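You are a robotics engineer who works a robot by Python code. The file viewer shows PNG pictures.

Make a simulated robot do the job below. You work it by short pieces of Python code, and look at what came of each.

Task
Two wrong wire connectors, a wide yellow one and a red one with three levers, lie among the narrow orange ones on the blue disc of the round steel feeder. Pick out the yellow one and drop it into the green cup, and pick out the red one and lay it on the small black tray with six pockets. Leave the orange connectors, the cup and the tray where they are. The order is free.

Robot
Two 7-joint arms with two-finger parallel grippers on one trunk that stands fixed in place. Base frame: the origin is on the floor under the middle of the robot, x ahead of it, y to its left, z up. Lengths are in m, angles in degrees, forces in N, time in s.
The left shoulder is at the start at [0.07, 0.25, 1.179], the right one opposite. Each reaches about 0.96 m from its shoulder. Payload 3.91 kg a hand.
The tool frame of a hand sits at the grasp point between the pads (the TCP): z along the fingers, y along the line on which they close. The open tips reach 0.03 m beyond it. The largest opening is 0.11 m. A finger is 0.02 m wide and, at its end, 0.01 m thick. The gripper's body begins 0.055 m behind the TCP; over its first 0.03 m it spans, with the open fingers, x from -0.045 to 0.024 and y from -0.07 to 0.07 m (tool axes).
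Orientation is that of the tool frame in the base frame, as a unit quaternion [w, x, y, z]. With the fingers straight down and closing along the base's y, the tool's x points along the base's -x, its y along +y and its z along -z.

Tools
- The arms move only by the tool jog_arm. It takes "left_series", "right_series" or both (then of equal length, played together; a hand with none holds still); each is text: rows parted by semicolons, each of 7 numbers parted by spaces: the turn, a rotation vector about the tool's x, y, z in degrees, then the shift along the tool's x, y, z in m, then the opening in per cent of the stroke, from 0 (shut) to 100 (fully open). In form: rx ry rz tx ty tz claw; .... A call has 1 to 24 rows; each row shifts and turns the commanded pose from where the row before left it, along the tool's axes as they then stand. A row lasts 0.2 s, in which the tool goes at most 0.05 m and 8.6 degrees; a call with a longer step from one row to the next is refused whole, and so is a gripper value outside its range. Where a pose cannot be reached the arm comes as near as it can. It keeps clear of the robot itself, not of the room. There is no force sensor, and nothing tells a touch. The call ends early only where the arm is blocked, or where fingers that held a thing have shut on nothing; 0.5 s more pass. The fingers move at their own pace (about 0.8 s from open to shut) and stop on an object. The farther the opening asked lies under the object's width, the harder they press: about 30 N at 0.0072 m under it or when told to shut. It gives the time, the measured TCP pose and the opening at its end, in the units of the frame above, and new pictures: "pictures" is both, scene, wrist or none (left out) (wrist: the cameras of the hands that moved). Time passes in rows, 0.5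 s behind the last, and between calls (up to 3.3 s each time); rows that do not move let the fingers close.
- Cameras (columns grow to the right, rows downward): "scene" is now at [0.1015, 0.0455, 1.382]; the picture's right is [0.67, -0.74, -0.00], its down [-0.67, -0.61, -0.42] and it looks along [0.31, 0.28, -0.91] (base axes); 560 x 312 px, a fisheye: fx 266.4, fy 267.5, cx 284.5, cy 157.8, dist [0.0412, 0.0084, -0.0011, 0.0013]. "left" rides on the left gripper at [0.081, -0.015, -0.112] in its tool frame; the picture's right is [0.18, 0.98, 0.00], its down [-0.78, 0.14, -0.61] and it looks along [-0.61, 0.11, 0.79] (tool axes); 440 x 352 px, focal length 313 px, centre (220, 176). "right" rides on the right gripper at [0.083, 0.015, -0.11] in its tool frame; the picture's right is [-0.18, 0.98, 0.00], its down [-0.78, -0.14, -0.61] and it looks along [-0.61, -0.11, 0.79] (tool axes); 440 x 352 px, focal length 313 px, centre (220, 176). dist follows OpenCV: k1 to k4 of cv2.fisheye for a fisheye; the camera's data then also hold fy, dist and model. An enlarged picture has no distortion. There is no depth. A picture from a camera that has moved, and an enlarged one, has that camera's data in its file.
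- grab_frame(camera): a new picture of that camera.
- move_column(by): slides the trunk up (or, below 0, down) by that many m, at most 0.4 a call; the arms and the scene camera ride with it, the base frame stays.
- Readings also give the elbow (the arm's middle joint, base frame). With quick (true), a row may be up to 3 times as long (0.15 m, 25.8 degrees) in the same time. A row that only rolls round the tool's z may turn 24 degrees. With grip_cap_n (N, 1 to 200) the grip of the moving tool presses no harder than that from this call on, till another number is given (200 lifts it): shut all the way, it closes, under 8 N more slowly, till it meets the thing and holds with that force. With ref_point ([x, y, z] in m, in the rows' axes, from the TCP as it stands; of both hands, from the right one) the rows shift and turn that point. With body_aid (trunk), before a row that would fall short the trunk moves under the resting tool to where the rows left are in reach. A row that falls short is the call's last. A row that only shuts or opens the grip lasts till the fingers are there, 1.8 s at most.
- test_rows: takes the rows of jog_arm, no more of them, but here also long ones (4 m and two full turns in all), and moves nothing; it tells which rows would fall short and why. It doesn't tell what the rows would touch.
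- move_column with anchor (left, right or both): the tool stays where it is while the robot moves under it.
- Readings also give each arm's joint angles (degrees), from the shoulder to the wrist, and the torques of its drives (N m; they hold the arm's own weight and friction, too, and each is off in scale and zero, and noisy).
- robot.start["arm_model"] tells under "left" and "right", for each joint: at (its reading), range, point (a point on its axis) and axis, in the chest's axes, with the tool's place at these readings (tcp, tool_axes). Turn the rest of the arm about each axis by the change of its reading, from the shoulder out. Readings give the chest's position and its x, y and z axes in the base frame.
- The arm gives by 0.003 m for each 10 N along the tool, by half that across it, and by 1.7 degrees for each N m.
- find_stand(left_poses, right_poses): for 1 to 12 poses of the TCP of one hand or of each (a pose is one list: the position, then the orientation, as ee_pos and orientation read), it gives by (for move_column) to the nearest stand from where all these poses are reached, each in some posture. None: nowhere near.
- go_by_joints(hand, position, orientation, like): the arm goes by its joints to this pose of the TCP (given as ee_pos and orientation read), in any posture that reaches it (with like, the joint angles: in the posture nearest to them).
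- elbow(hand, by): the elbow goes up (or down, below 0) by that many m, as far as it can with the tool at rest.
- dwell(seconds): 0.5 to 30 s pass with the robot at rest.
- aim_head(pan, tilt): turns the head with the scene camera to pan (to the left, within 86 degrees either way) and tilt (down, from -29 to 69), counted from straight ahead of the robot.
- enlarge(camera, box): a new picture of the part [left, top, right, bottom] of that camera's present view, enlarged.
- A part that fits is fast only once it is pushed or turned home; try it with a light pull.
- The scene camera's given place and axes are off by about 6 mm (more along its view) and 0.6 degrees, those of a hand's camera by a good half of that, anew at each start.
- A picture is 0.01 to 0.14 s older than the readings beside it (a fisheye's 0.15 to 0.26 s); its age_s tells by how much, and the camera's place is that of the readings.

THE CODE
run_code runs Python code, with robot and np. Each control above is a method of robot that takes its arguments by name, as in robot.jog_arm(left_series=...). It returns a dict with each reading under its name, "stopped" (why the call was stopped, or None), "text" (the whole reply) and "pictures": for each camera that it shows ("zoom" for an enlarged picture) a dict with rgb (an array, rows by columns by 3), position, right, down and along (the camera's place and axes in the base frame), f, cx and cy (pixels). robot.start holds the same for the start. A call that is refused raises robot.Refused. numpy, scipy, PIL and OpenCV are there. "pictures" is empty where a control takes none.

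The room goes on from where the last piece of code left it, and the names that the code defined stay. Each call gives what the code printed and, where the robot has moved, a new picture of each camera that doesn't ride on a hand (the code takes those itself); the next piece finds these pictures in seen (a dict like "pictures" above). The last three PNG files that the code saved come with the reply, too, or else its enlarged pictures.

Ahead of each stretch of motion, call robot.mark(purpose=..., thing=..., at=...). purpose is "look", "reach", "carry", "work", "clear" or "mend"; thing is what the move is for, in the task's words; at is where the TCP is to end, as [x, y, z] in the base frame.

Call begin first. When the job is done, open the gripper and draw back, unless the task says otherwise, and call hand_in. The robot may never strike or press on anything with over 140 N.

Request:
begin()

```text
The code runs in /workdir/runs/start0.
time_s: 0.0
left_ee_pos: [0.4505, 0.5113, 1.2401]
left_orientation: [0.0, -0.001, 1.0, 0.001]
left_opening: 0.11
left_joint angles: [-0.5, 118.3, 15.5, 101.1, 120.8, -97.5, 17.3]
left_joint torques: [7.66, 17.42, 6.82, -4.45, 0.07, 0.3, -0.14]
left_elbow: [0.0936, 0.601, 1.3732]
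right_ee_pos: [0.533, 0.1081, 1.2059]
right_orientation: [-0.001, 0.001, 1.0, -0.001]
right_opening: 0.1101
right_joint angles: [105.0, 1.4, -75.6, 79.1, -77.7, 106.8, -98.6]
right_joint torques: [24.44, 2.01, 9.98, -1.74, -0.07, -0.1, -0.09]
right_elbow: [0.4569, -0.2402, 1.2851]
trunk travel left (down, up): [-0.614, 0.326]
chest position: [0.0046, 0.0032, 1.1778]
chest axes: [[1.0, 0.0004, -0.0033], [-0.0004, 1.0, -0.0021], [0.0033, 0.0021, 1.0]]
head pan, tilt: [42.2, 64.9]
at 0 s; pictures: scene
```

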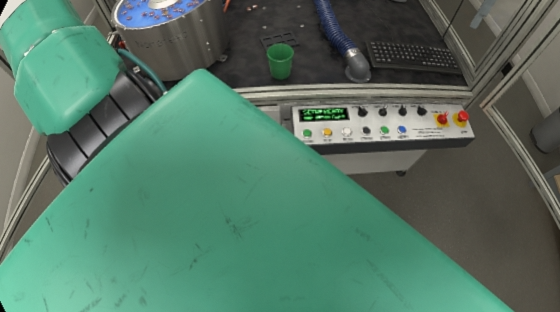

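```python
from PIL import Image
import json
def save(p,name,s=1):
    im=Image.fromarray(p['rgb'])
    if s!=1: im=im.resize((int(im.width*s),int(im.height*s)),Image.LANCZOS)
    im.save(name)
print({k:v for k,v in robot.start.items() if k not in('pictures','text')})
L=robot.grab_frame(camera='left'); R=robot.grab_frame(camera='right')
save(L['pictures']['left'],'l.png',2); save(R['pictures']['right'],'r.png',2)
print({k:v for k,v in L['pictures']['left'].items() if k!='rgb'})
print({k:v for k,v in robot.start['pictures']['scene'].items() if k!='rgb'})
```

```text
{'stopped': None, 'time_s': 0.0, 'left_ee_pos': [0.4505, 0.5113, 1.2401], 'left_orientation': [0.0, -0.001, 1.0, 0.001], 'left_opening': 0.11, 'left_joint angles': [-0.5, 118.3, 15.5, 101.1, 120.8, -97.5, 17.3], 'left_joint torques': [7.66, 17.42, 6.82, -4.45, 0.07, 0.3, -0.14], 'left_elbow': [0.0936, 0.601, 1.3732], 'right_ee_pos': [0.533, 0.1081, 1.2059], 'right_orientation': [-0.001, 0.001, 1.0, -0.001], 'right_opening': 0.1101, 'right_joint angles': [105.0, 1.4, -75.6, 79.1, -77.7, 106.8, -98.6], 'right_joint torques': [24.44, 2.01, 9.98, -1.74, -0.07, -0.1, -0.09], 'right_elbow': [0.4569, -0.2402, 1.2851], 'trunk travel left (down, up)': [-0.614, 0.326], 'chest position': [0.0046, 0.0032, 1.1778], 'chest axes': [[1.0, 0.0004, -0.0033], [-0.0004, 1.0, -0.0021], [0.0033, 0.0021, 1.0]], 'head pan, tilt': [42.2, 64.9], 'arm_model': {'left': {'at': [-0.47, 118.32, 15.51, 101.07, 120.8, -97.47, 17.29], 'range': [[-66.0, 170.0], [-23.0, 147.0], [-147.0, 147.0], [2.0, 144.0], [-164.0, 164.0], [-115.0, 115.0], [-172.0, 172.0]], 'point': [[0.0661, 0.1719, 0.0009], [0.0661, 0.2475, 0.0011], [0.0664, 0.353, 0.0582], [0.0863, 0.5967, 0.1962], [0.2021, 0.5787, 0.2224], [0.4402, 0.5047, 0.2563], [0.4405, 0.5049, 0.2013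]], 'axis': [[0.0, -1.0, -0.0021], [1.0, 0.0, -0.0048], [-0.0023, -0.8793, -0.4763], [0.2634, 0.4589, -0.8485], [-0.9463, 0.2939, -0.1348], [-0.2959, -0.9552, -0.005], [-0.006, -0.0033, 1.0]], 'slides': [False, False, False, False, False, False, False], 'tcp': [0.4413, 0.5054, 0.0663], 'tool_axes': [[-1.0, -0.0013, -0.0061], [-0.0013, 1.0, 0.0033], [0.006, 0.0033, -1.0]]}, 'right': {'at': [104.97, 1.42, -75.63, 79.1, -77.66, 106.8, -98.61], 'range': [[-66.0, 170.0], [-23.0, 147.0], [-147.0, 147.0], [2.0, 144.0], [-164.0, 164.0], [-115.0, 115.0], [-172.0, 172.0]], 'point': [[0.0661, -0.1769, 0.0002], [0.0661, -0.2525, 0.0], [0.1819, -0.2555, 0.0314], [0.4512, -0.2432, 0.1095], [0.4871, -0.1354, 0.1484], [0.5227, 0.1025, 0.222], [0.523, 0.1027, 0.167]], 'axis': [[0.0, -1.0, -0.0021], [0.2615, 0.002, -0.9652], [0.9649, -0.0253, 0.2613], [-0.2592, -0.2501, 0.9329], [0.1415, 0.9456, 0.2928], [-0.9887, 0.1497, -0.0054], [0.006, 0.0031, -1.0]], 'slides': [False, False, False, False, False, False, False], 'tcp': [0.5238, 0.1031, 0.032], 'tool_axes': [[-1.0, 0.0, -0.006], [0.0, 1.0, 0.0031], [0.006, 0.0031, -1.0]]}}}
{'position': array([0.3689, 0.4946, 1.3509]), 'right': array([-1.797e-01,  9.837e-01,  1.000e-04]), 'down': array([0.7758, 0.1417, 0.6148]), 'along': array([ 0.6048,  0.1105, -0.7887]), 'f': 313.2, 'cx': 220.0, 'cy': 176.0, 'age_s': 0.03}
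{'position': array([0.1015, 0.0455, 1.382 ]), 'right': array([ 6.720e-01, -7.406e-01, -7.000e-04]), 'down': array([-0.6718, -0.6092, -0.4214]), 'along': array([ 0.3116,  0.2836, -0.9069]), 'f': 266.4, 'cx': 284.5, 'cy': 157.8, 'fy': 267.5, 'dist': array([ 0.0412,  0.0084, -0.0011,  0.0013]), 'model': 'fisheye', 'age_s': 0.181}
at 0 s; pictures: l.png, r.png
```

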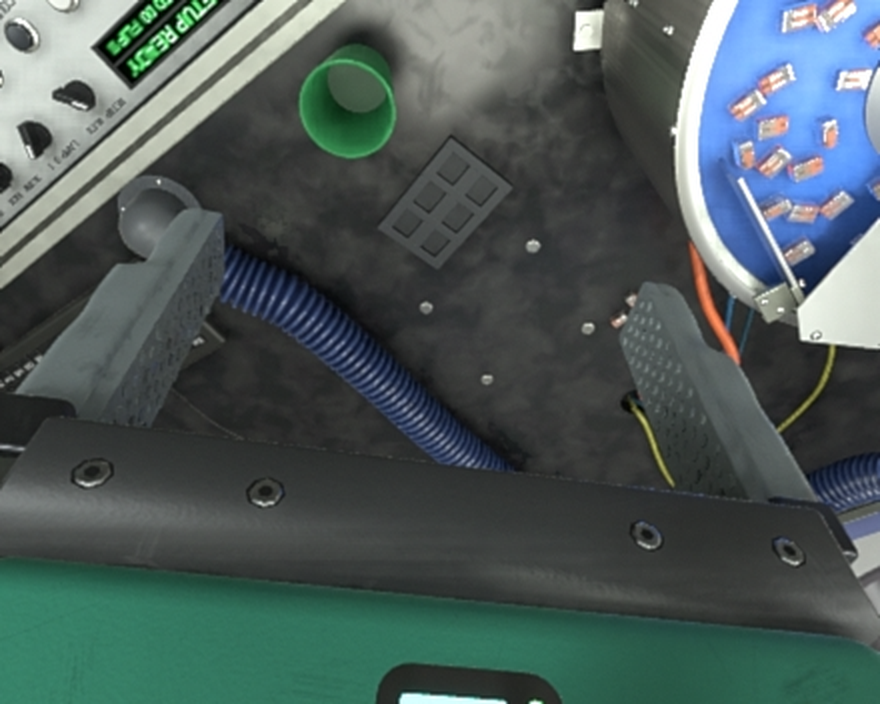

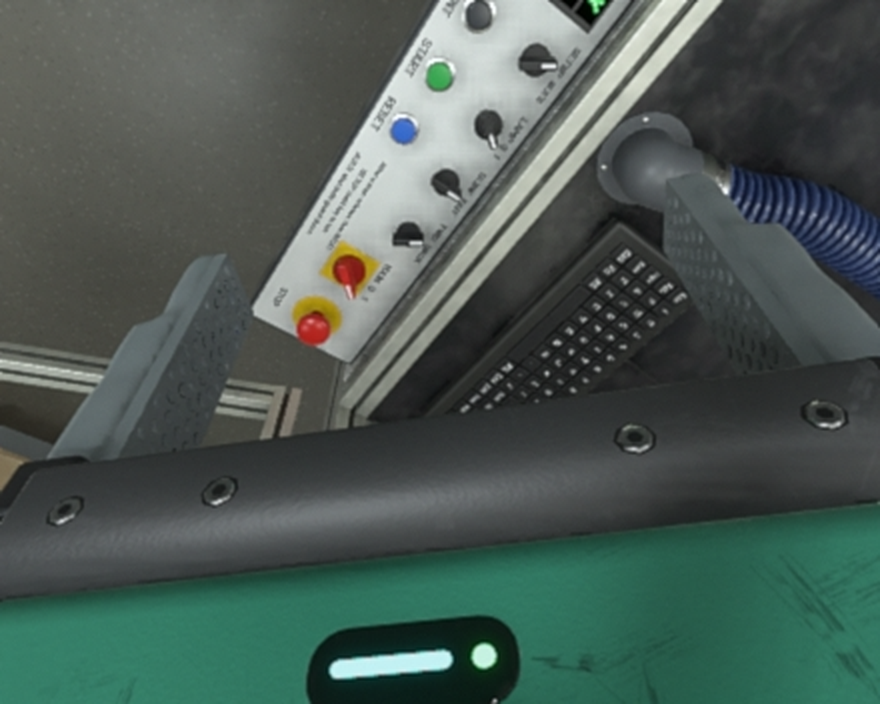

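```python
robot.mark(purpose='look',thing='the round steel feeder, the green cup and the black tray',at=robot.start['left_ee_pos'])
S=robot.aim_head(pan=52,tilt=32)
print(S['text'])
save(S['pictures']['scene'],'s.png',2.5)
print({k:v for k,v in S['pictures']['scene'].items() if k!='rgb'})
```

```text
time_s: 1.4
left_ee_pos: [0.4506, 0.511, 1.2398]
left_orientation: [-0.001, -0.001, 1.0, 0.0]
left_opening: 0.11
left_joint angles: [-0.5, 118.3, 15.5, 101.1, 120.8, -97.5, 17.3]
left_joint torques: [8.27, 17.01, 7.2, -4.17, 0.08, 0.29, -0.03]
left_elbow: [0.0936, 0.601, 1.3732]
right_ee_pos: [0.5329, 0.1078, 1.206]
right_orientation: [-0.002, 0.001, 1.0, -0.001]
right_opening: 0.1101
right_joint angles: [105.0, 1.4, -75.6, 79.1, -77.6, 106.9, -98.6]
right_joint torques: [24.36, 2.18, 9.45, -2.14, 0.14, -0.17, -0.03]
right_elbow: [0.4556, -0.2398, 1.2852]
trunk travel left (down, up): [-0.614, 0.326]
chest position: [0.0046, 0.0032, 1.1778]
chest axes: [[1.0, 0.0, -0.0033], [0.0, 1.0, -0.0021], [0.0033, 0.0021, 1.0]]
head pan, tilt: [52.0, 32.1]
{'position': array([0.1129, 0.0775, 1.4283]), 'right': array([ 0.7876, -0.6161, -0.0013]), 'down': array([-0.3302, -0.4203, -0.8452]), 'along': array([ 0.5202,  0.6661, -0.5345]), 'f': 266.4, 'cx': 284.5, 'cy': 157.8, 'fy': 267.5, 'dist': array([ 0.0412,  0.0084, -0.0011,  0.0013]), 'model': 'fisheye', 'age_s': 0.197}
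at 1 s; pictures: scene, s.png
```

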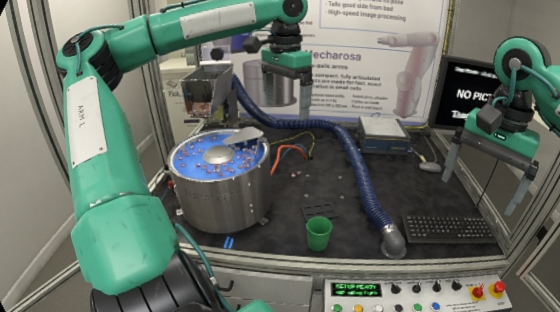

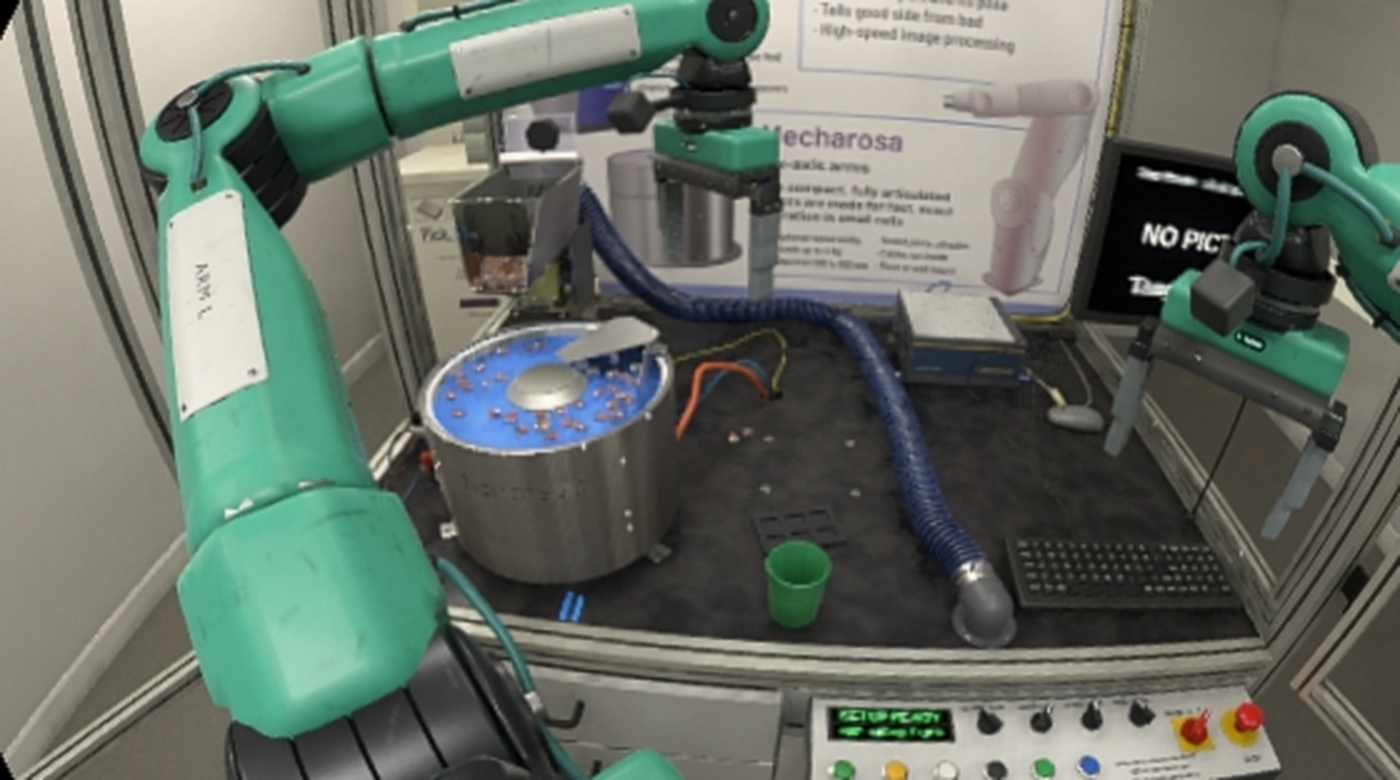

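```python
Z1=robot.enlarge(camera='scene',box=[160,115,280,195])['pictures']['zoom']
print({k:v for k,v in Z1.items() if k!='rgb'},Z1['rgb'].shape)
save(Z1,'z1.png',2)
Z2=robot.enlarge(camera='scene',box=[280,190,360,260])['pictures']['zoom']
print({k:v for k,v in Z2.items() if k!='rgb'},Z2['rgb'].shape)
save(Z2,'z2.png',2)
```

```text
{'position': array([0.1129, 0.0775, 1.4283]), 'right': array([ 0.7876, -0.6161, -0.0013]), 'down': array([-0.3302, -0.4203, -0.8452]), 'along': array([ 0.5202,  0.6661, -0.5345]), 'f': 1150.6, 'cx': 579.1, 'cy': 293.0, 'age_s': 0.197} (560, 560, 3)
{'position': array([0.1129, 0.0775, 1.4283]), 'right': array([ 0.7876, -0.6161, -0.0013]), 'down': array([-0.3302, -0.4203, -0.8452]), 'along': array([ 0.5202,  0.6661, -0.5345]), 'f': 1743.4, 'cx': 30.7, 'cy': -182.3, 'age_s': 0.197} (560, 560, 3)
at 1 s; pictures: z1.png, z2.png
```

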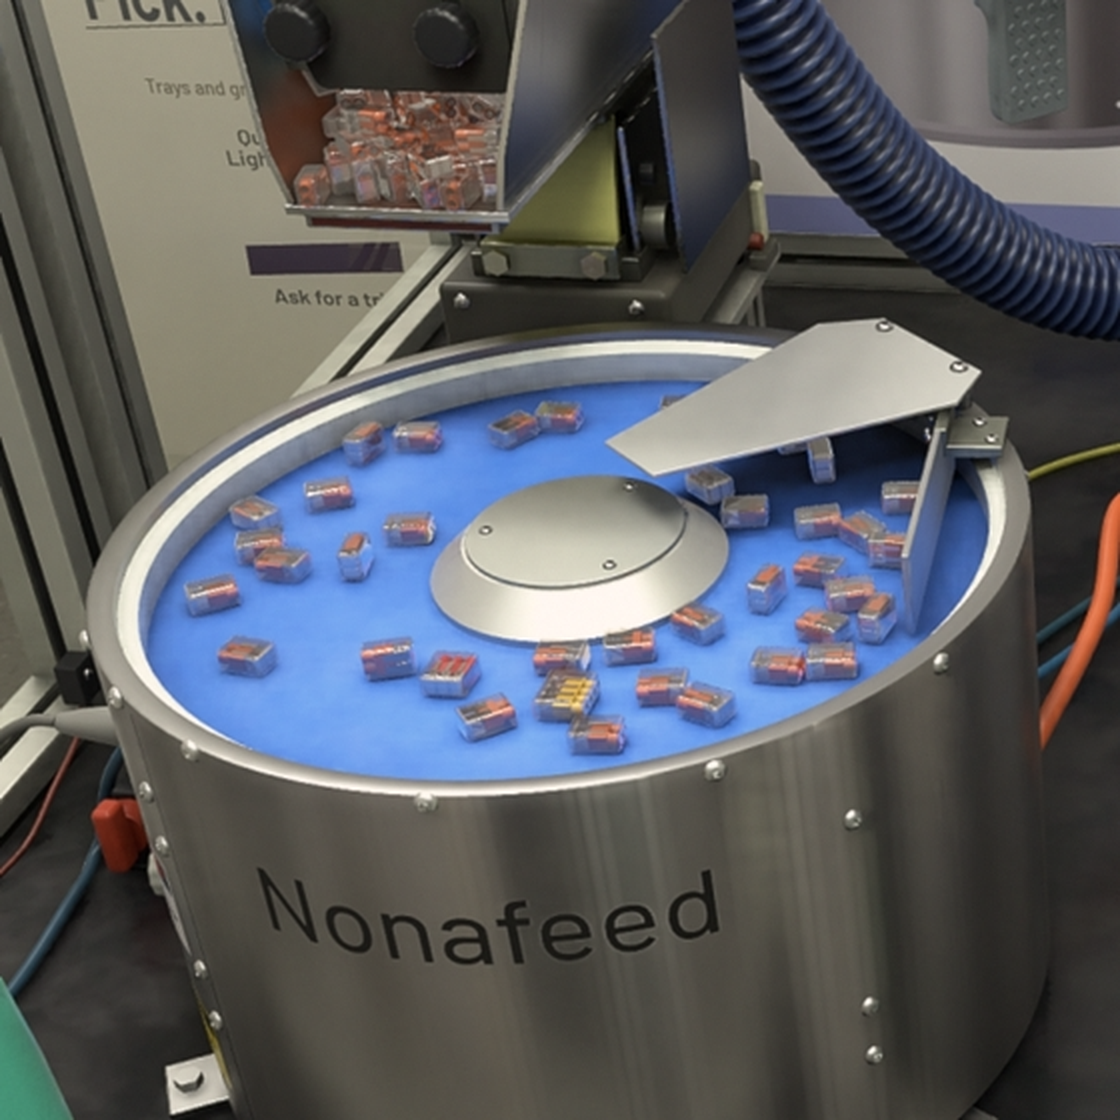

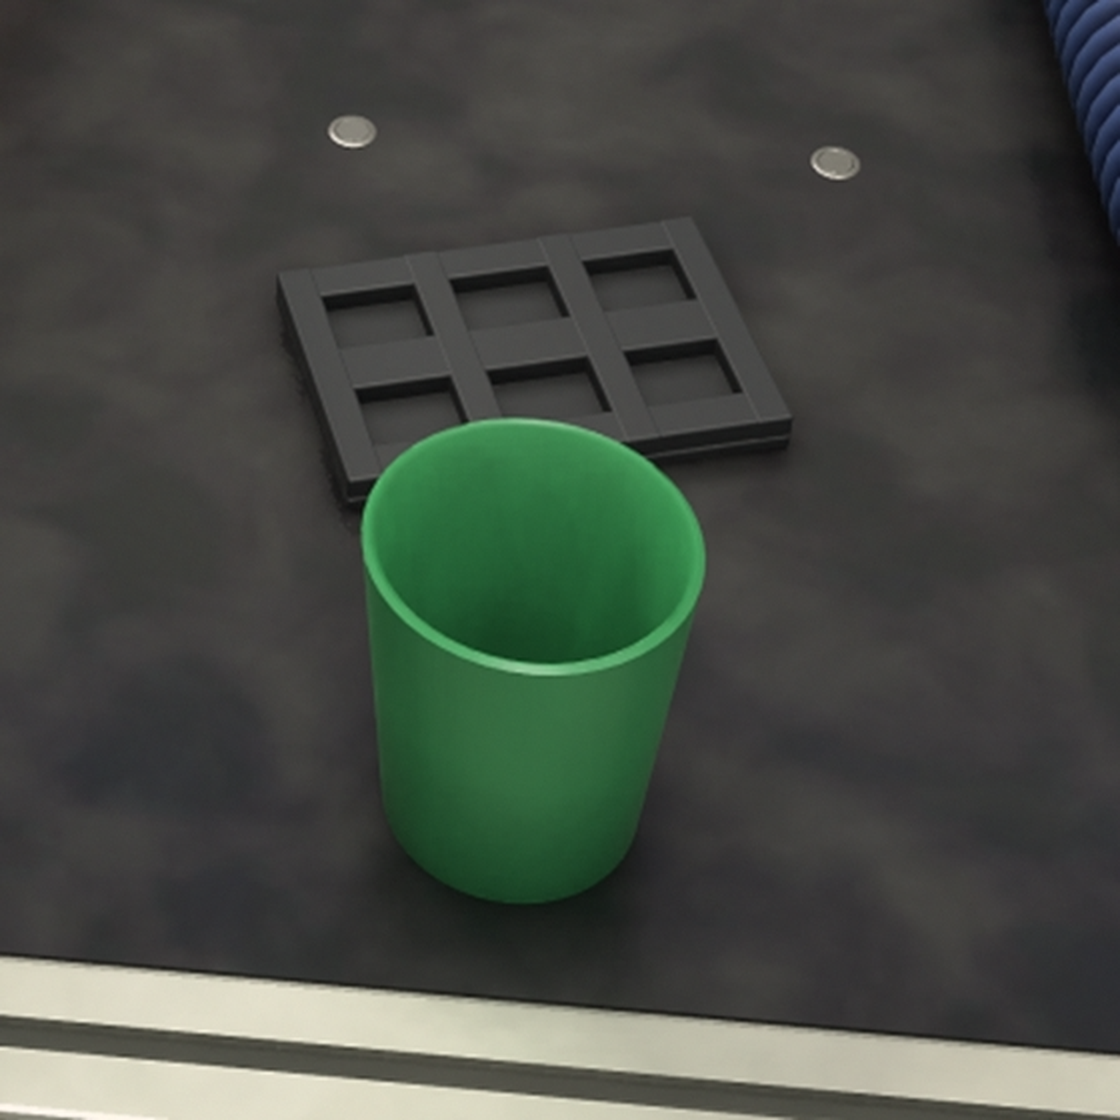

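```python
Z3=robot.enlarge(camera='scene',box=[196,155,236,185])['pictures']['zoom']
print({k:v for k,v in Z3.items() if k!='rgb'},Z3['rgb'].shape)
save(Z3,'z3.png',2)
ZL1=robot.enlarge(camera='left',box=[280,0,440,180])['pictures']['zoom']
print({k:v for k,v in ZL1.items() if k!='rgb'},ZL1['rgb'].shape)
save(ZL1,'zl1.png',2)
ZL2=robot.enlarge(camera='left',box=[130,10,300,180])['pictures']['zoom']
print({k:v for k,v in ZL2.items() if k!='rgb'},ZL2['rgb'].shape)
save(ZL2,'zl2.png',2)
```

```text
{'position': array([0.1129, 0.0775, 1.4283]), 'right': array([ 0.7876, -0.6161, -0.0013]), 'down': array([-0.3302, -0.4203, -0.8452]), 'along': array([ 0.5202,  0.6661, -0.5345]), 'f': 2089.0, 'cx': 831.5, 'cy': 181.0, 'age_s': 0.197} (560, 560, 3)
{'position': array([0.3691, 0.4945, 1.3507]), 'right': array([-1.793e-01,  9.838e-01, -7.000e-04]), 'down': array([0.7765, 0.142 , 0.6139]), 'along': array([ 0.604 ,  0.1095, -0.7894]), 'f': 612.5, 'cx': 9.8, 'cy': 344.2, 'age_s': 0.046} (352, 440, 3)
{'position': array([0.3691, 0.4945, 1.3507]), 'right': array([-1.793e-01,  9.838e-01, -7.000e-04]), 'down': array([0.7765, 0.142 , 0.6139]), 'along': array([ 0.604 ,  0.1095, -0.7894]), 'f': 648.5, 'cx': 230.4, 'cy': 343.7, 'age_s': 0.046} (352, 440, 3)
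at 1 s; pictures: z3.png, zl1.png, zl2.png
```

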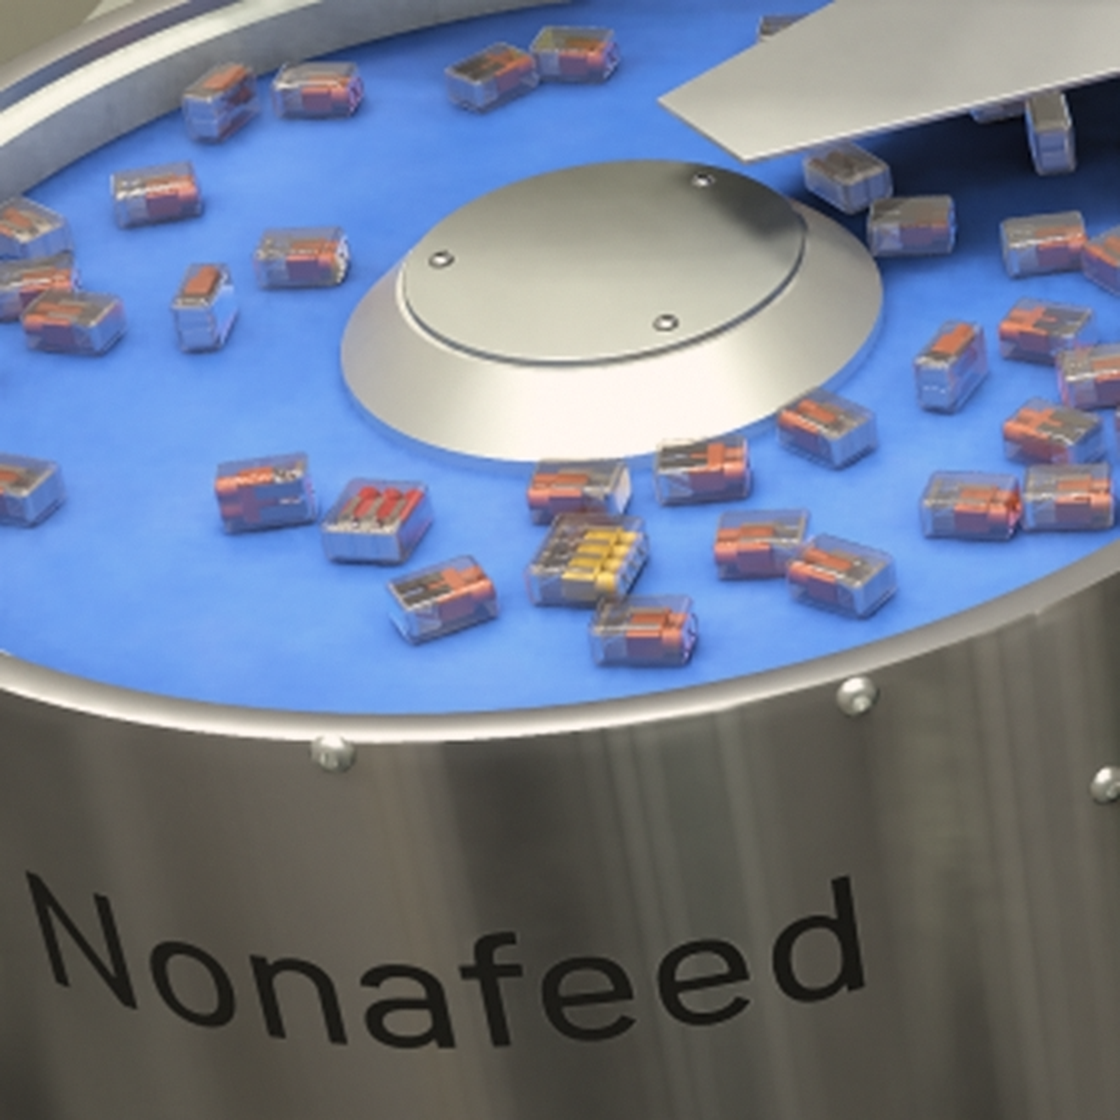

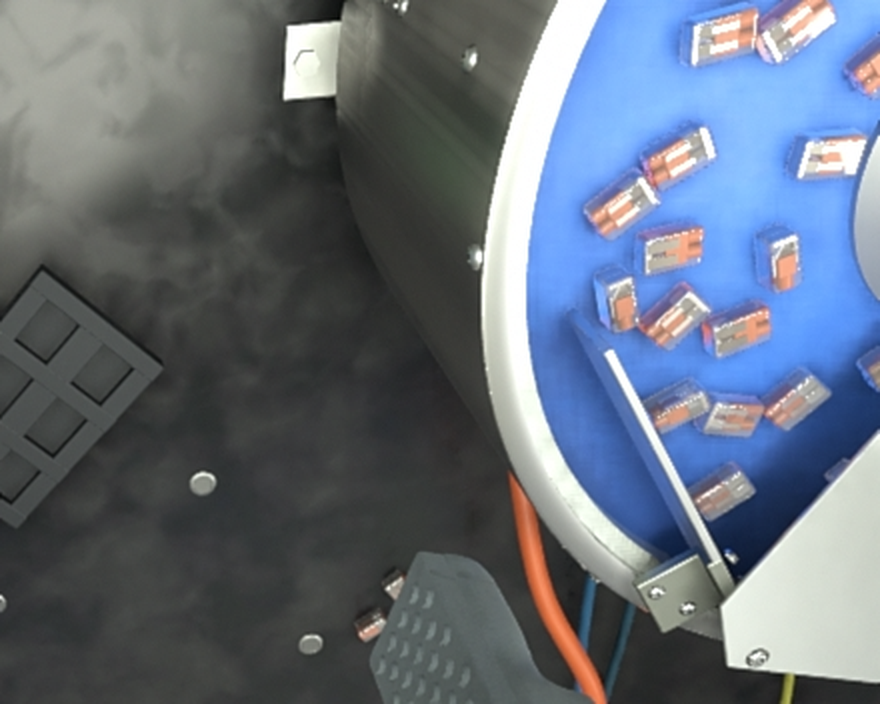

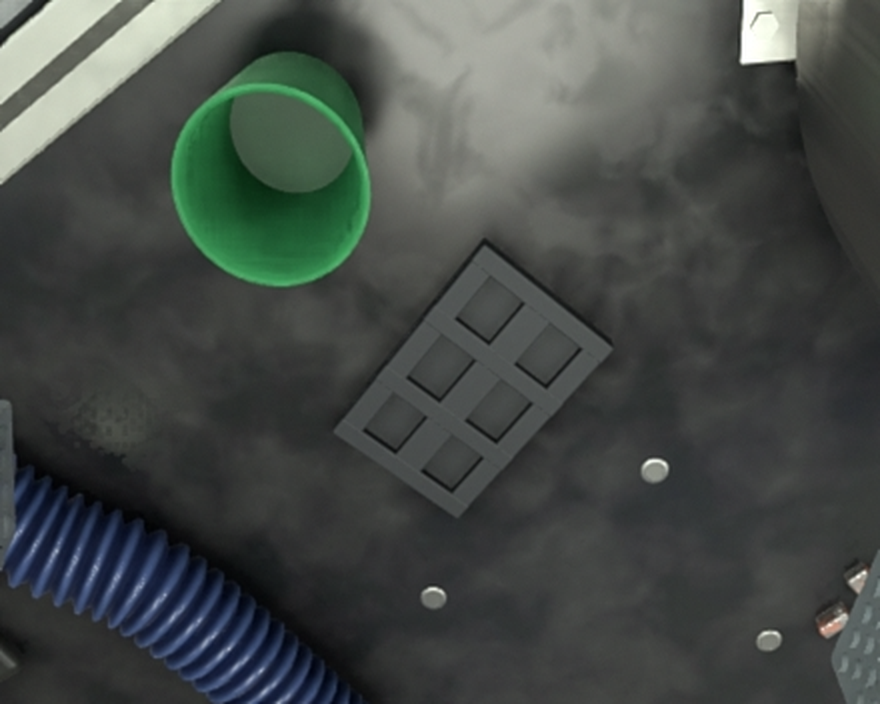

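```python
from scipy.spatial.transform import Rotation as Rot
def ray(p,u,v,s=2):
    u=u/s; v=v/s
    d=np.array(p['along'])+np.array(p['right'])*(u-p['cx'])/p['f']+np.array(p['down'])*(v-p['cy'])/p['f']
    return np.array(p['position']),d/np.linalg.norm(d)
def tri(*rs):
    A=np.zeros((3,3));b=np.zeros(3)
    for o,d in rs:
        M=np.eye(3)-np.outer(d,d);A+=M;b+=M@o
    x=np.linalg.solve(A,b)
    return x,[np.linalg.norm(np.cross(x-o,d)) for o,d in rs]
def onz(p,u,v,z,s=2):
    o,d=ray(p,u,v,s); return o+d*(z-o[2])/d[2]
def proj(p,X,s=2):
    d=np.array(X)-p['position']; z=d@p['along']
    return np.stack([(d@p['right']/z*p['f']+p['cx'])*s,(d@p['down']/z*p['f']+p['cy'])*s],-1)
np.set_printoptions(precision=4,suppress=True)
for n,a,b in [('FL',(277,272),(612,348)),('FR',(692,217),(459,517)),('NR',(792,418),(334,431)),('NL',(347,482),(485,245)),('s1',(352,131),(654,470)),('s2',(835,162),(433,597)),('cup',(533,545),(271,185))]:
    print(n,*tri(ray(Z2,*a),ray(ZL2,*b)))
for n,a,b in [('b1',(979,422),(687,608)),('b2',(992,437),(656,593)),('pl',(958,367),(757,657)),('ss1',(940,661),(476,257)),('ss2',(714,769),(470,58)),('c',(767,587),(780,259)),('c',(698,622),(828,155)),('c',(706,704),(720,35)),('c',(778,665),(680,157)),('c',(833,661),(620,204))]:
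    print(n,*tri(ray(Z1,*a),ray(ZL1,*b)))
```

```text
FL [0.6043 0.6102 0.7626] [np.float64(7.358920120521573e-05), np.float64(7.358920120551657e-05)]
FR [0.7093 0.5545 0.7634] [np.float64(0.0011774646032639377), np.float64(0.0011774646032640752)]
NR [0.6727 0.4844 0.7628] [np.float64(0.0013961804910668661), np.float64(0.0013961804910669784)]
NL [0.5679 0.5412 0.7605] [np.float64(0.0004188048220726559), np.float64(0.0004188048220724164)]
s1 [0.6687 0.65   0.7529] [np.float64(8.903929804114024e-05), np.float64(8.903929804099072e-05)]
s2 [0.7658 0.5502 0.7564] [np.float64(0.0011291746993325944), np.float64(0.0011291746993325462)]
cup [0.5355 0.449  0.8359] [np.float64(0.0013723488048682949), np.float64(0.0013723488048684317)]
b1 [0.5701 0.7789 0.9808] [np.float64(0.0020792507364875124), np.float64(0.0020792507364873897)]
b2 [0.5659 0.7638 0.9817] [np.float64(0.001788294089044946), np.float64(0.0017882940890451102)]
pl [0.5788 0.8059 0.9926] [np.float64(0.002266909449066731), np.float64(0.0022669094490668745)]
ss1 [0.4679 0.656  0.9705] [np.float64(0.0010022915402262264), np.float64(0.001002291540226301)]
ss2 [0.3965 0.6442 0.9653] [np.float64(0.023524023166998143), np.float64(0.023524023166998285)]
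c [0.4552 0.7589 0.9551] [np.float64(0.0008226237111870074), np.float64(0.000822623711187195)]
c [0.4242 0.7576 0.9522] [np.float64(0.0006352926582887213), np.float64(0.0006352926582885699)]
c [0.3998 0.7069 0.9532] [np.float64(0.0004132606911697105), np.float64(0.0004132606911695943)]
c [0.4328 0.7125 0.9532] [np.float64(0.0006111232146213003), np.float64(0.0006111232146211645)]
c [0.4488 0.7001 0.9549] [np.float64(0.0005749641548670146), np.float64(0.0005749641548668722)]
at 1 s; pictures: none, as the robot has not moved
```

```python
import cv2
def topview(p,c,z,half=0.06,n=960,grid=0.01):
    # picture up=+x, left=+y
    t=(np.arange(n)+.5)/n*2*half-half
    X=c[0]-t[:,None]+0*t[None,:]; Y=c[1]-t[None,:]+0*t[:,None]
    P=np.stack([X,Y,np.full_like(X,z)],-1)
    uv=proj(p,P,1).astype(np.float32)-.5
    im=cv2.remap(p['rgb'],uv[...,0],uv[...,1],cv2.INTER_CUBIC)
    f=lambda x,y:(int(round((c[1]-y+half)/(2*half)*n)),int(round((c[0]-x+half)/(2*half)*n)))
    if grid:
      for x in np.arange(np.ceil((c[0]-half)/grid),(c[0]+half)/grid)*grid:
        cv2.putText(im,'%.2f'%x,(2,f(x,0)[1]+4),0,.45,(255,255,0),1)
        for y in np.arange(np.ceil((c[1]-half)/grid),(c[1]+half)/grid)*grid:
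            cv2.circle(im,f(x,y),1,(0,0,0),-1)
      for y in np.arange(np.ceil((c[1]-half)/grid),(c[1]+half)/grid)*grid:
        cv2.putText(im,'%.2f'%y,(f(0,y)[0]-16,12),0,.45,(255,255,0),1)
    return im,f
print('yellow',onz(Z3,590,545,0.958),'red',onz(Z3,378,505,0.958),'hub',onz(Z3,610,320,0.95))
im,f=topview(Z3,(0.36,0.745),0.958,half=0.08); Image.fromarray(im).save('t.png')
im,f=topview(Z1,(0.42,0.82),0.975,half=0.22,grid=0.04); Image.fromarray(im).save('t2.png')
```

```text
yellow [0.3628 0.7411 0.958 ] red [0.3356 0.7802 0.958 ] hub [0.4086 0.8287 0.95  ]
at 1 s; pictures: t.png, t2.png
```

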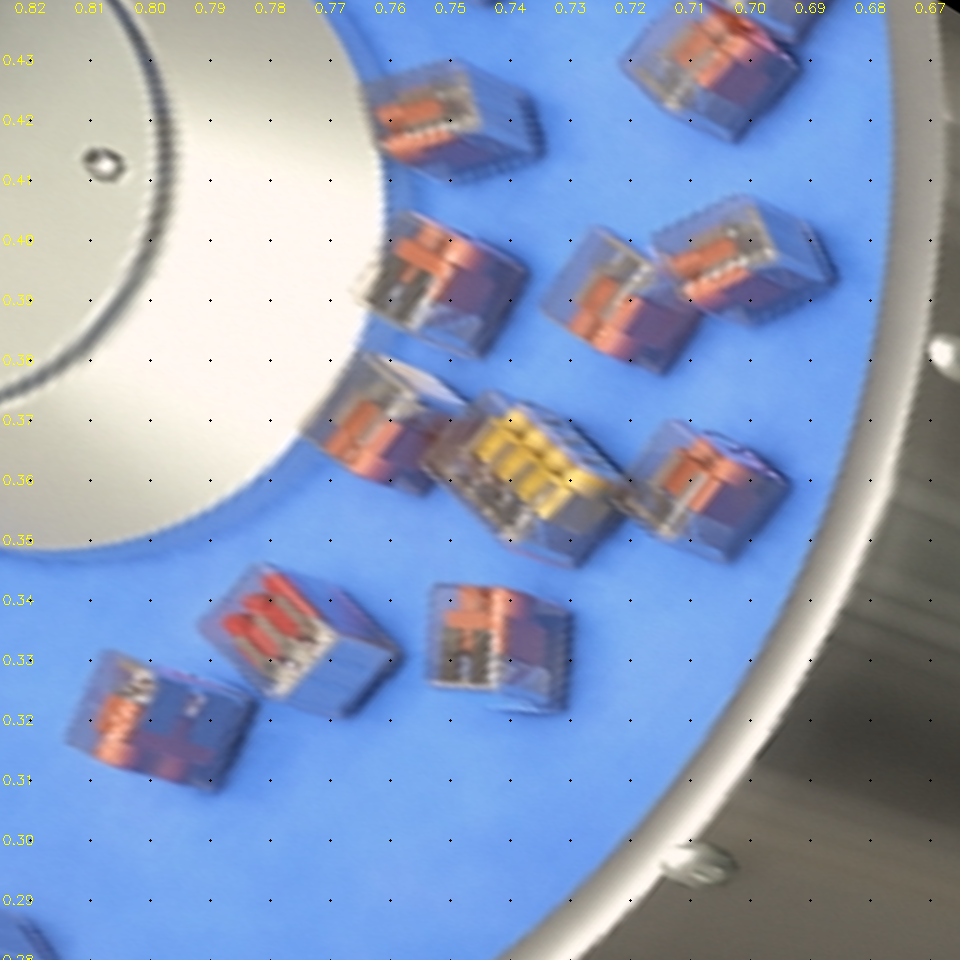

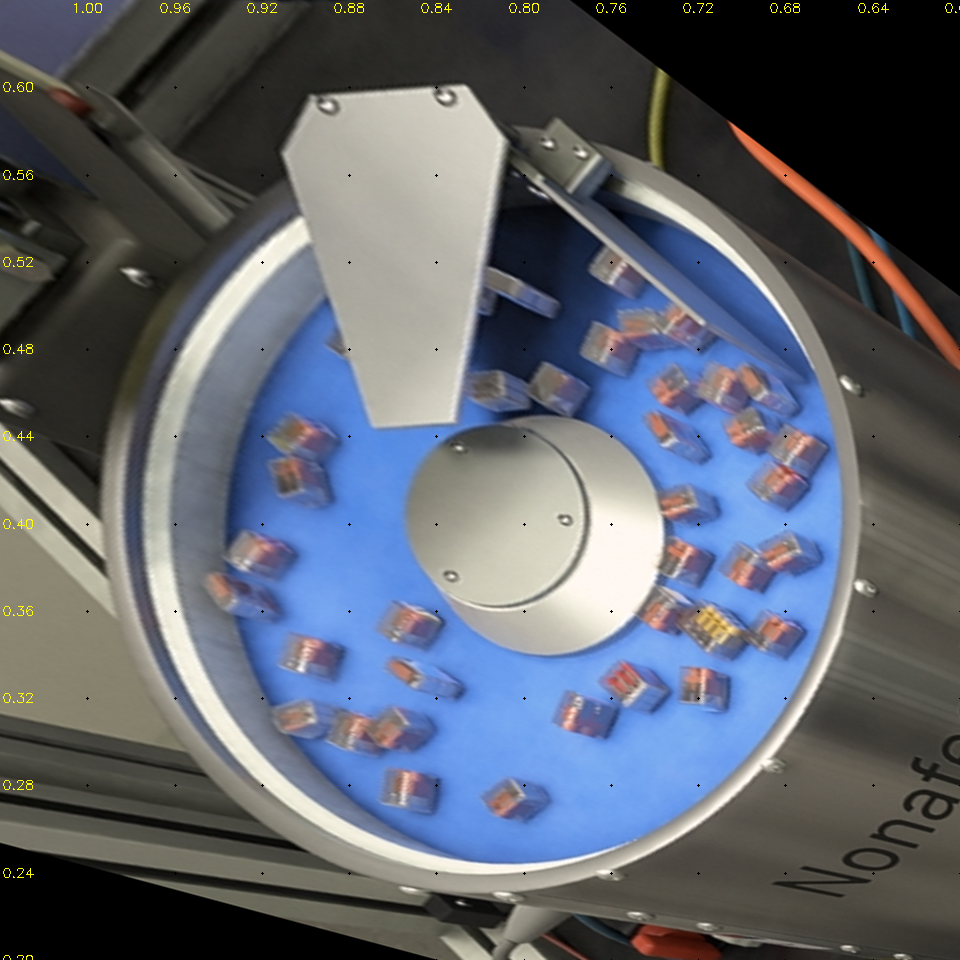

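```python
SC=S['pictures']['scene']
def fray(p,u,v,s=2.5):
    K=np.array([[p['f'],0,p['cx']],[0,p['fy'],p['cy']],[0,0,1]])
    x=cv2.fisheye.undistortPoints(np.array([[[u/s,v/s]]],float),K,np.array(p['dist']))[0,0]
    d=p['along']+p['right']*x[0]+p['down']*x[1]
    return p['position'],d/np.linalg.norm(d)
def fz(u,v,z):
    o,d=fray(SC,u,v);return o+d*(z-o[2])/d[2]
print('front edge',onz(Z2,0,955,.753),onz(Z2,1120,1052,.753))
print('right front',fz(1260,635,.753),'left side',fz(385,480,.753),fz(500,320,.753),'back right',fz(1075,335,.753))
for uv in [(100,0),(160,300),(335,10),(400,350),(30,100),(150,480)]:
    o,d=fray(SC,*uv);print(uv,np.degrees(np.arctan2(d[1],d[0])),np.degrees(np.arcsin(d[2])))
for z in (1.02,1.05,1.08,1.11): print(z,onz(Z1,290,210,z),onz(Z1,508,215,z))
Z4=robot.enlarge(camera='scene',box=[0,0,260,260])['pictures']['zoom'];save(Z4,'z4.png',2)
Z5=robot.enlarge(camera='scene',box=[160,0,340,150])['pictures']['zoom'];save(Z5,'z5.png',2)
```

```text
front edge [0.4143 0.4868 0.753 ] [0.5936 0.3145 0.753 ]
right front [ 0.9914 -0.0662  0.753 ] left side [0.1725 1.0472 0.753 ] [0.5766 1.495  0.753 ] back right [1.6422 0.581  0.753 ]
(100, 0) 98.7269561462554 6.950819625551984
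(160, 300) 99.98387466431348 -15.214081822990002
(335, 10) 81.65249317229456 2.7339426693995463
(400, 350) 81.50756546782584 -25.013444891102147
(30, 100) 104.98098834153848 1.5765957167777727
(150, 480) 106.72376210305752 -27.038284960537258
1.02 [0.3986 1.075  1.02  ] [0.473  1.0092 1.02  ]
1.05 [0.3776 1.0017 1.05  ] [0.4465 0.9408 1.05  ]
1.08 [0.3566 0.9284 1.08  ] [0.4201 0.8723 1.08  ]
1.11 [0.3356 0.8551 1.11  ] [0.3936 0.8039 1.11  ]
at 1 s; pictures: z4.png, z5.png
```

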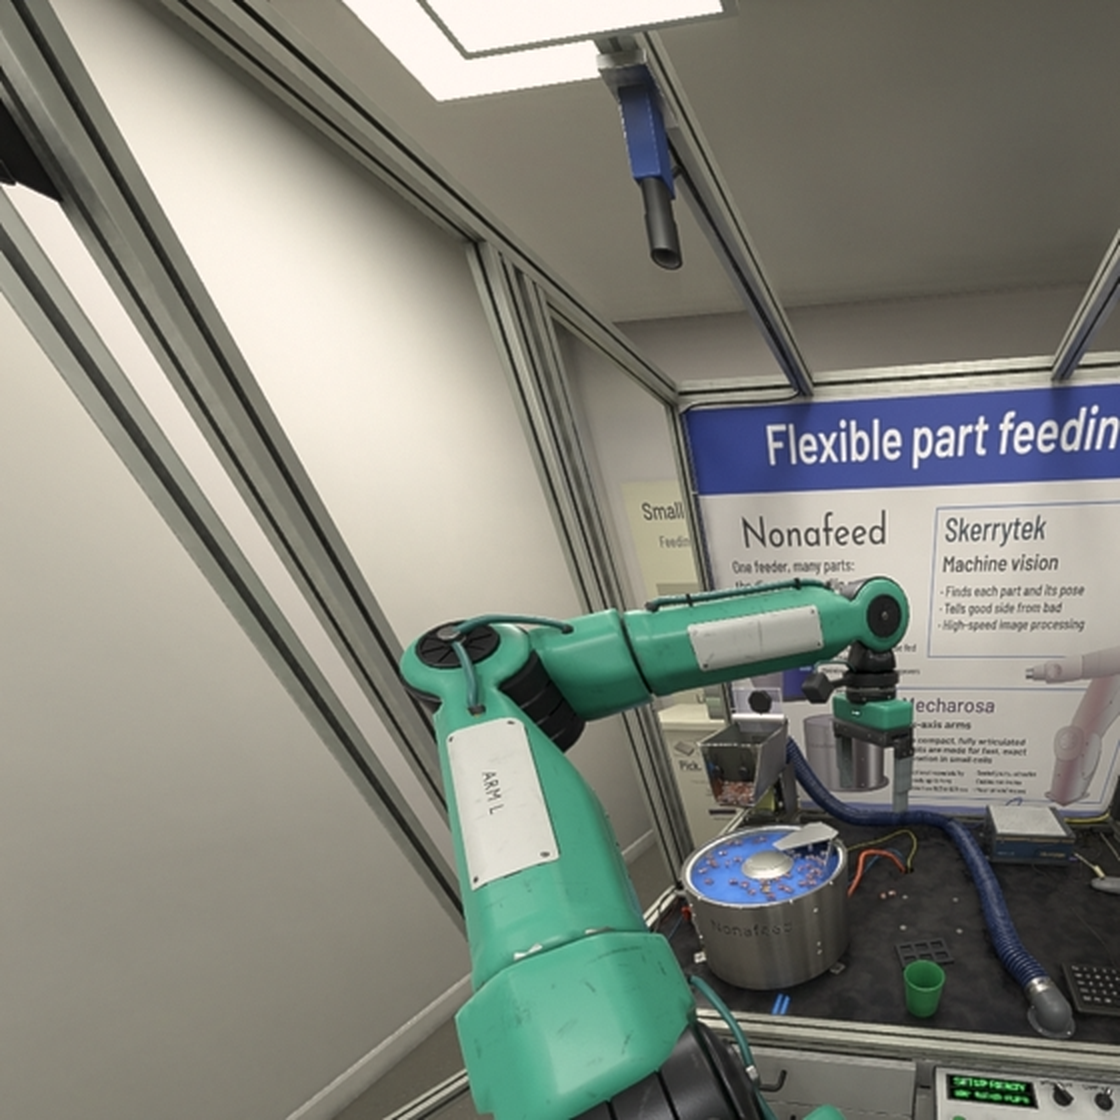

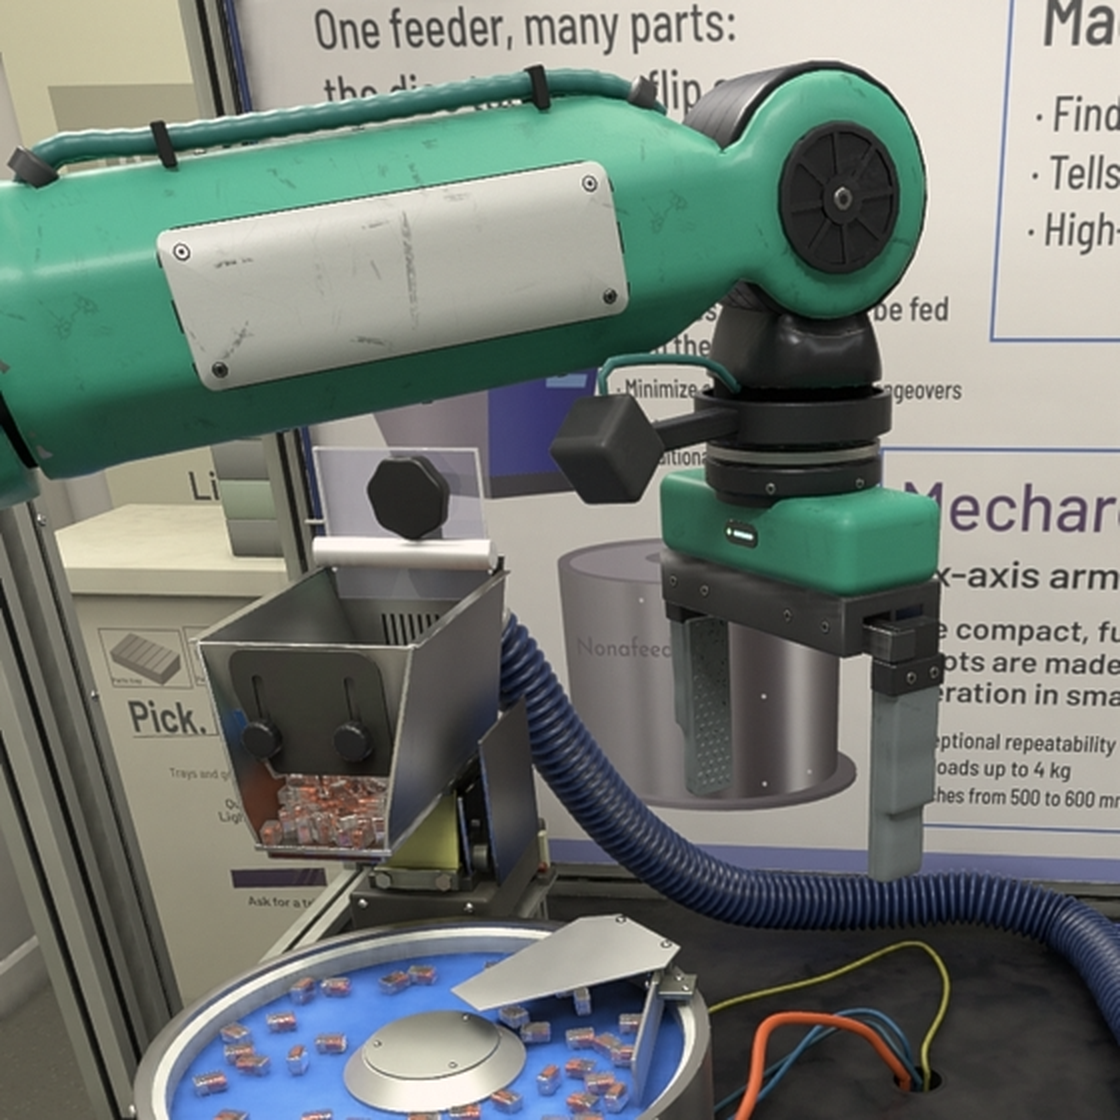

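```python
from scipy.spatial.transform import Slerp
from scipy.interpolate import PchipInterpolator
state=S
def pose(st=None):
    st=st or state
    q=st['left_orientation']
    return np.array(st['left_ee_pos']),Rot.from_quat([q[1],q[2],q[3],q[0]])
R0=Rot.from_matrix(np.diag([-1.,1,-1]))
def Ry(yaw): return Rot.from_euler('z',yaw,degrees=True)*R0
def wq(R): 
    q=R.as_quat(); return [float(q[3]),float(q[0]),float(q[1]),float(q[2])]
def rows(Ps,Rs,Os):
    p,R=pose(); out=[]
    for P,Q,o in zip(Ps,Rs,Os):
        rv=(R.inv()*Q).as_rotvec(degrees=True); t=R.inv().apply(P-p)
        out.append(' '.join('%.5f'%x for x in [*rv,*t,o/0.11*100]))
        p,R=P,Q
    return '; '.join(out)
def ease(n):
    t=np.arange(1,n+1)/n; return (1-np.cos(np.pi*t))/2
def bez(C,s):
    from math import comb
    C=np.array(C);k=len(C)-1;t=np.linspace(0,1,400)
    B=sum(comb(k,i)*((1-t)**(k-i)*t**i)[:,None]*C[i] for i in range(k+1))
    l=np.r_[0,np.cumsum(np.linalg.norm(np.diff(B,axis=0),axis=1))];l/=l[-1]
    return np.stack([np.interp(s,l,B[:,j]) for j in range(3)],1)
def plan(ctrl,R1,o0,o1,n,r0=0,r1=1):
    p,R=pose();s=ease(n)
    Ps=bez([p]+list(ctrl),s)
    u=np.clip((s-r0)/(r1-r0),0,1)
    Rs=Slerp([0,1],Rot.concatenate([R,R1]))(u)
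    return rows(Ps,[Rs[i] for i in range(n)],np.minimum(o0+(o1-o0)*u,0.11))
ser=plan([(0.37,0.72,1.17),(0.362,0.741,1.03)],Ry(49),0.11,0.028,14)
print(ser)
print(robot.test_rows(left_series=ser)['text'])
print(robot.find_stand(left_poses=[[0.362,0.741,0.98]+wq(Ry(49)),[0.335,0.78,0.98]+wq(Ry(-45)),[0.335,0.78,0.98]+wq(Ry(135)),[0.335,0.78,0.98]+wq(Ry(45)),[0.535,0.449,0.87]+wq(Ry(30)),[0.64,0.55,0.79]+wq(Ry(-28)),[0.64,0.55,0.79]+wq(Ry(62))])['text'])
```

```text
0.00061 -0.00135 -0.61283 0.00146 0.00381 0.00129 99.06549; 0.00181 -0.00398 -1.80776 0.00417 0.01125 0.00391 96.30884; 0.00292 -0.00640 -2.91204 0.00609 0.01820 0.00671 91.86826; 0.00388 -0.00851 -3.87030 0.00678 0.02427 0.00975 85.96644; 0.00464 -0.01019 -4.63448 0.00601 0.02896 0.01310 78.89930; 0.00518 -0.01136 -5.16628 0.00394 0.03169 0.01675 71.02123; 0.00545 -0.01196 -5.43901 0.00107 0.03191 0.02052 62.72727; 0.00545 -0.01196 -5.43901 -0.00181 0.02931 0.02403 54.43331; 0.00518 -0.01136 -5.16628 -0.00381 0.02412 0.02650 46.55524; 0.00464 -0.01019 -4.63448 -0.00438 0.01737 0.02690 39.48811; 0.00388 -0.00851 -3.87030 -0.00366 0.01073 0.02450 33.58628; 0.00292 -0.00640 -2.91204 -0.00235 0.00562 0.01938 29.14571; 0.00181 -0.00398 -1.80776 -0.00117 0.00243 0.01233 26.38905; 0.00061 -0.00135 -0.61283 -0.00034 0.00064 0.00422 25.45455
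every row is in reach
by: -0.1
at 1 s; pictures: scene
```

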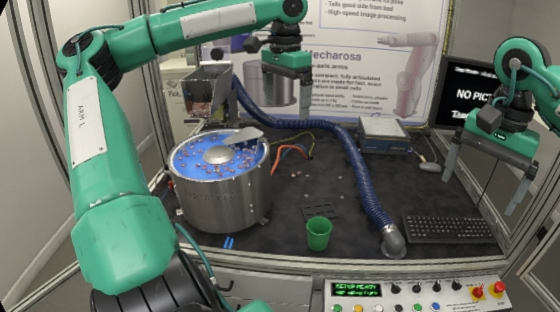

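```python
for P,y in [([0.362,0.741,0.98],49),([0.335,0.78,0.98],-45),([0.335,0.78,0.98],135),([0.335,0.78,0.98],45),([0.535,0.449,0.87],30),([0.535,0.449,0.87],0),([0.64,0.55,0.79],-28),([0.64,0.55,0.79],62)]:
    print(P,y,robot.find_stand(left_poses=[P+wq(Ry(y))])['text'])
for yr,yt in [(-45,-28),(45,62)]:
    W=[((0.362,0.741,1.03),49),((0.362,0.741,0.98),49),((0.362,0.741,1.05),49),((0.535,0.449,1.03),25),((0.535,0.449,0.86),25),((0.535,0.449,1.03),10),((0.335,0.78,1.05),yr),((0.335,0.78,0.98),yr),((0.335,0.78,1.05),yr),((0.64,0.55,1.03),yt),((0.64,0.55,0.787),yt)]
    print(robot.test_rows(left_series=rows([np.array(w[0]) for w in W],[Ry(w[1]) for w in W],[0.03]*len(W)))['text'])
```

```text
[0.362, 0.741, 0.98] 49 by: 0.0
[0.335, 0.78, 0.98] -45 by: 0.0
[0.335, 0.78, 0.98] 135 by: 0.0
[0.335, 0.78, 0.98] 45 by: 0.0
[0.535, 0.449, 0.87] 30 by: 0.0
[0.535, 0.449, 0.87] 0 by: 0.0
[0.64, 0.55, 0.79] -28 by: -0.2
[0.64, 0.55, 0.79] 62 by: -0.2
every row is in reach
every row is in reach
at 1 s; pictures: scene
```

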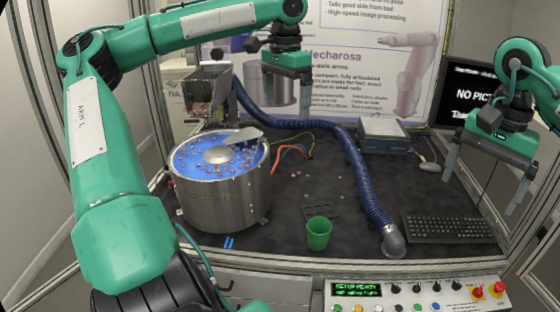

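```python
robot.mark(purpose='reach',thing='the wide yellow connector',at=[0.362,0.741,0.98])
state=robot.jog_arm(left_series=ser,pictures='wrist')
print(state['text'])
A0=state['pictures']['left'];save(A0,'a0.png',2)
u,v=proj(A0,(0.352,0.752,0.955),1);print(u,v)
A1=robot.enlarge(camera='left',box=[int(u-90),max(0,int(v-72)),int(u+90),max(0,int(v-72))+144])['pictures']['zoom'];save(A1,'a1.png',2)
AS=robot.enlarge(camera='scene',box=[190,135,250,195])['pictures']['zoom'];save(AS,'as.png',2)
stA=state
```

```text
time_s: 5.1
left_ee_pos: [0.3601, 0.739, 1.0325]
left_orientation: [0.002, -0.413, 0.911, -0.001]
left_opening: 0.0289
left_joint angles: [33.0, 111.5, -47.4, 91.7, 107.8, -77.3, 34.6]
left_joint torques: [3.41, 18.55, 8.24, -2.41, 0.08, 0.22, -0.09]
left_elbow: [0.0089, 0.6279, 1.2964]
right_ee_pos: [0.5327, 0.1078, 1.2061]
right_orientation: [-0.002, 0.001, 1.0, -0.001]
right_opening: 0.1101
right_joint angles: [104.9, 1.5, -75.7, 79.1, -77.6, 106.8, -98.7]
right_joint torques: [24.12, 2.49, 9.73, -2.5, 0.01, -0.21, 0.0]
right_elbow: [0.4544, -0.2425, 1.2871]
left joints allow a turn about the tool's z of: [200.0, -170.0]
trunk travel left (down, up): [-0.614, 0.326]
chest position: [0.0027, 0.0032, 1.179]
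chest axes: [[1.0, 0.0, -0.0028], [0.0, 1.0, -0.0025], [0.0028, 0.0025, 1.0]]
head pan, tilt: [52.0, 32.1]
240.2232666505891 107.46401508155442
at 5 s; pictures: scene, a0.png, a1.png, as.png
```

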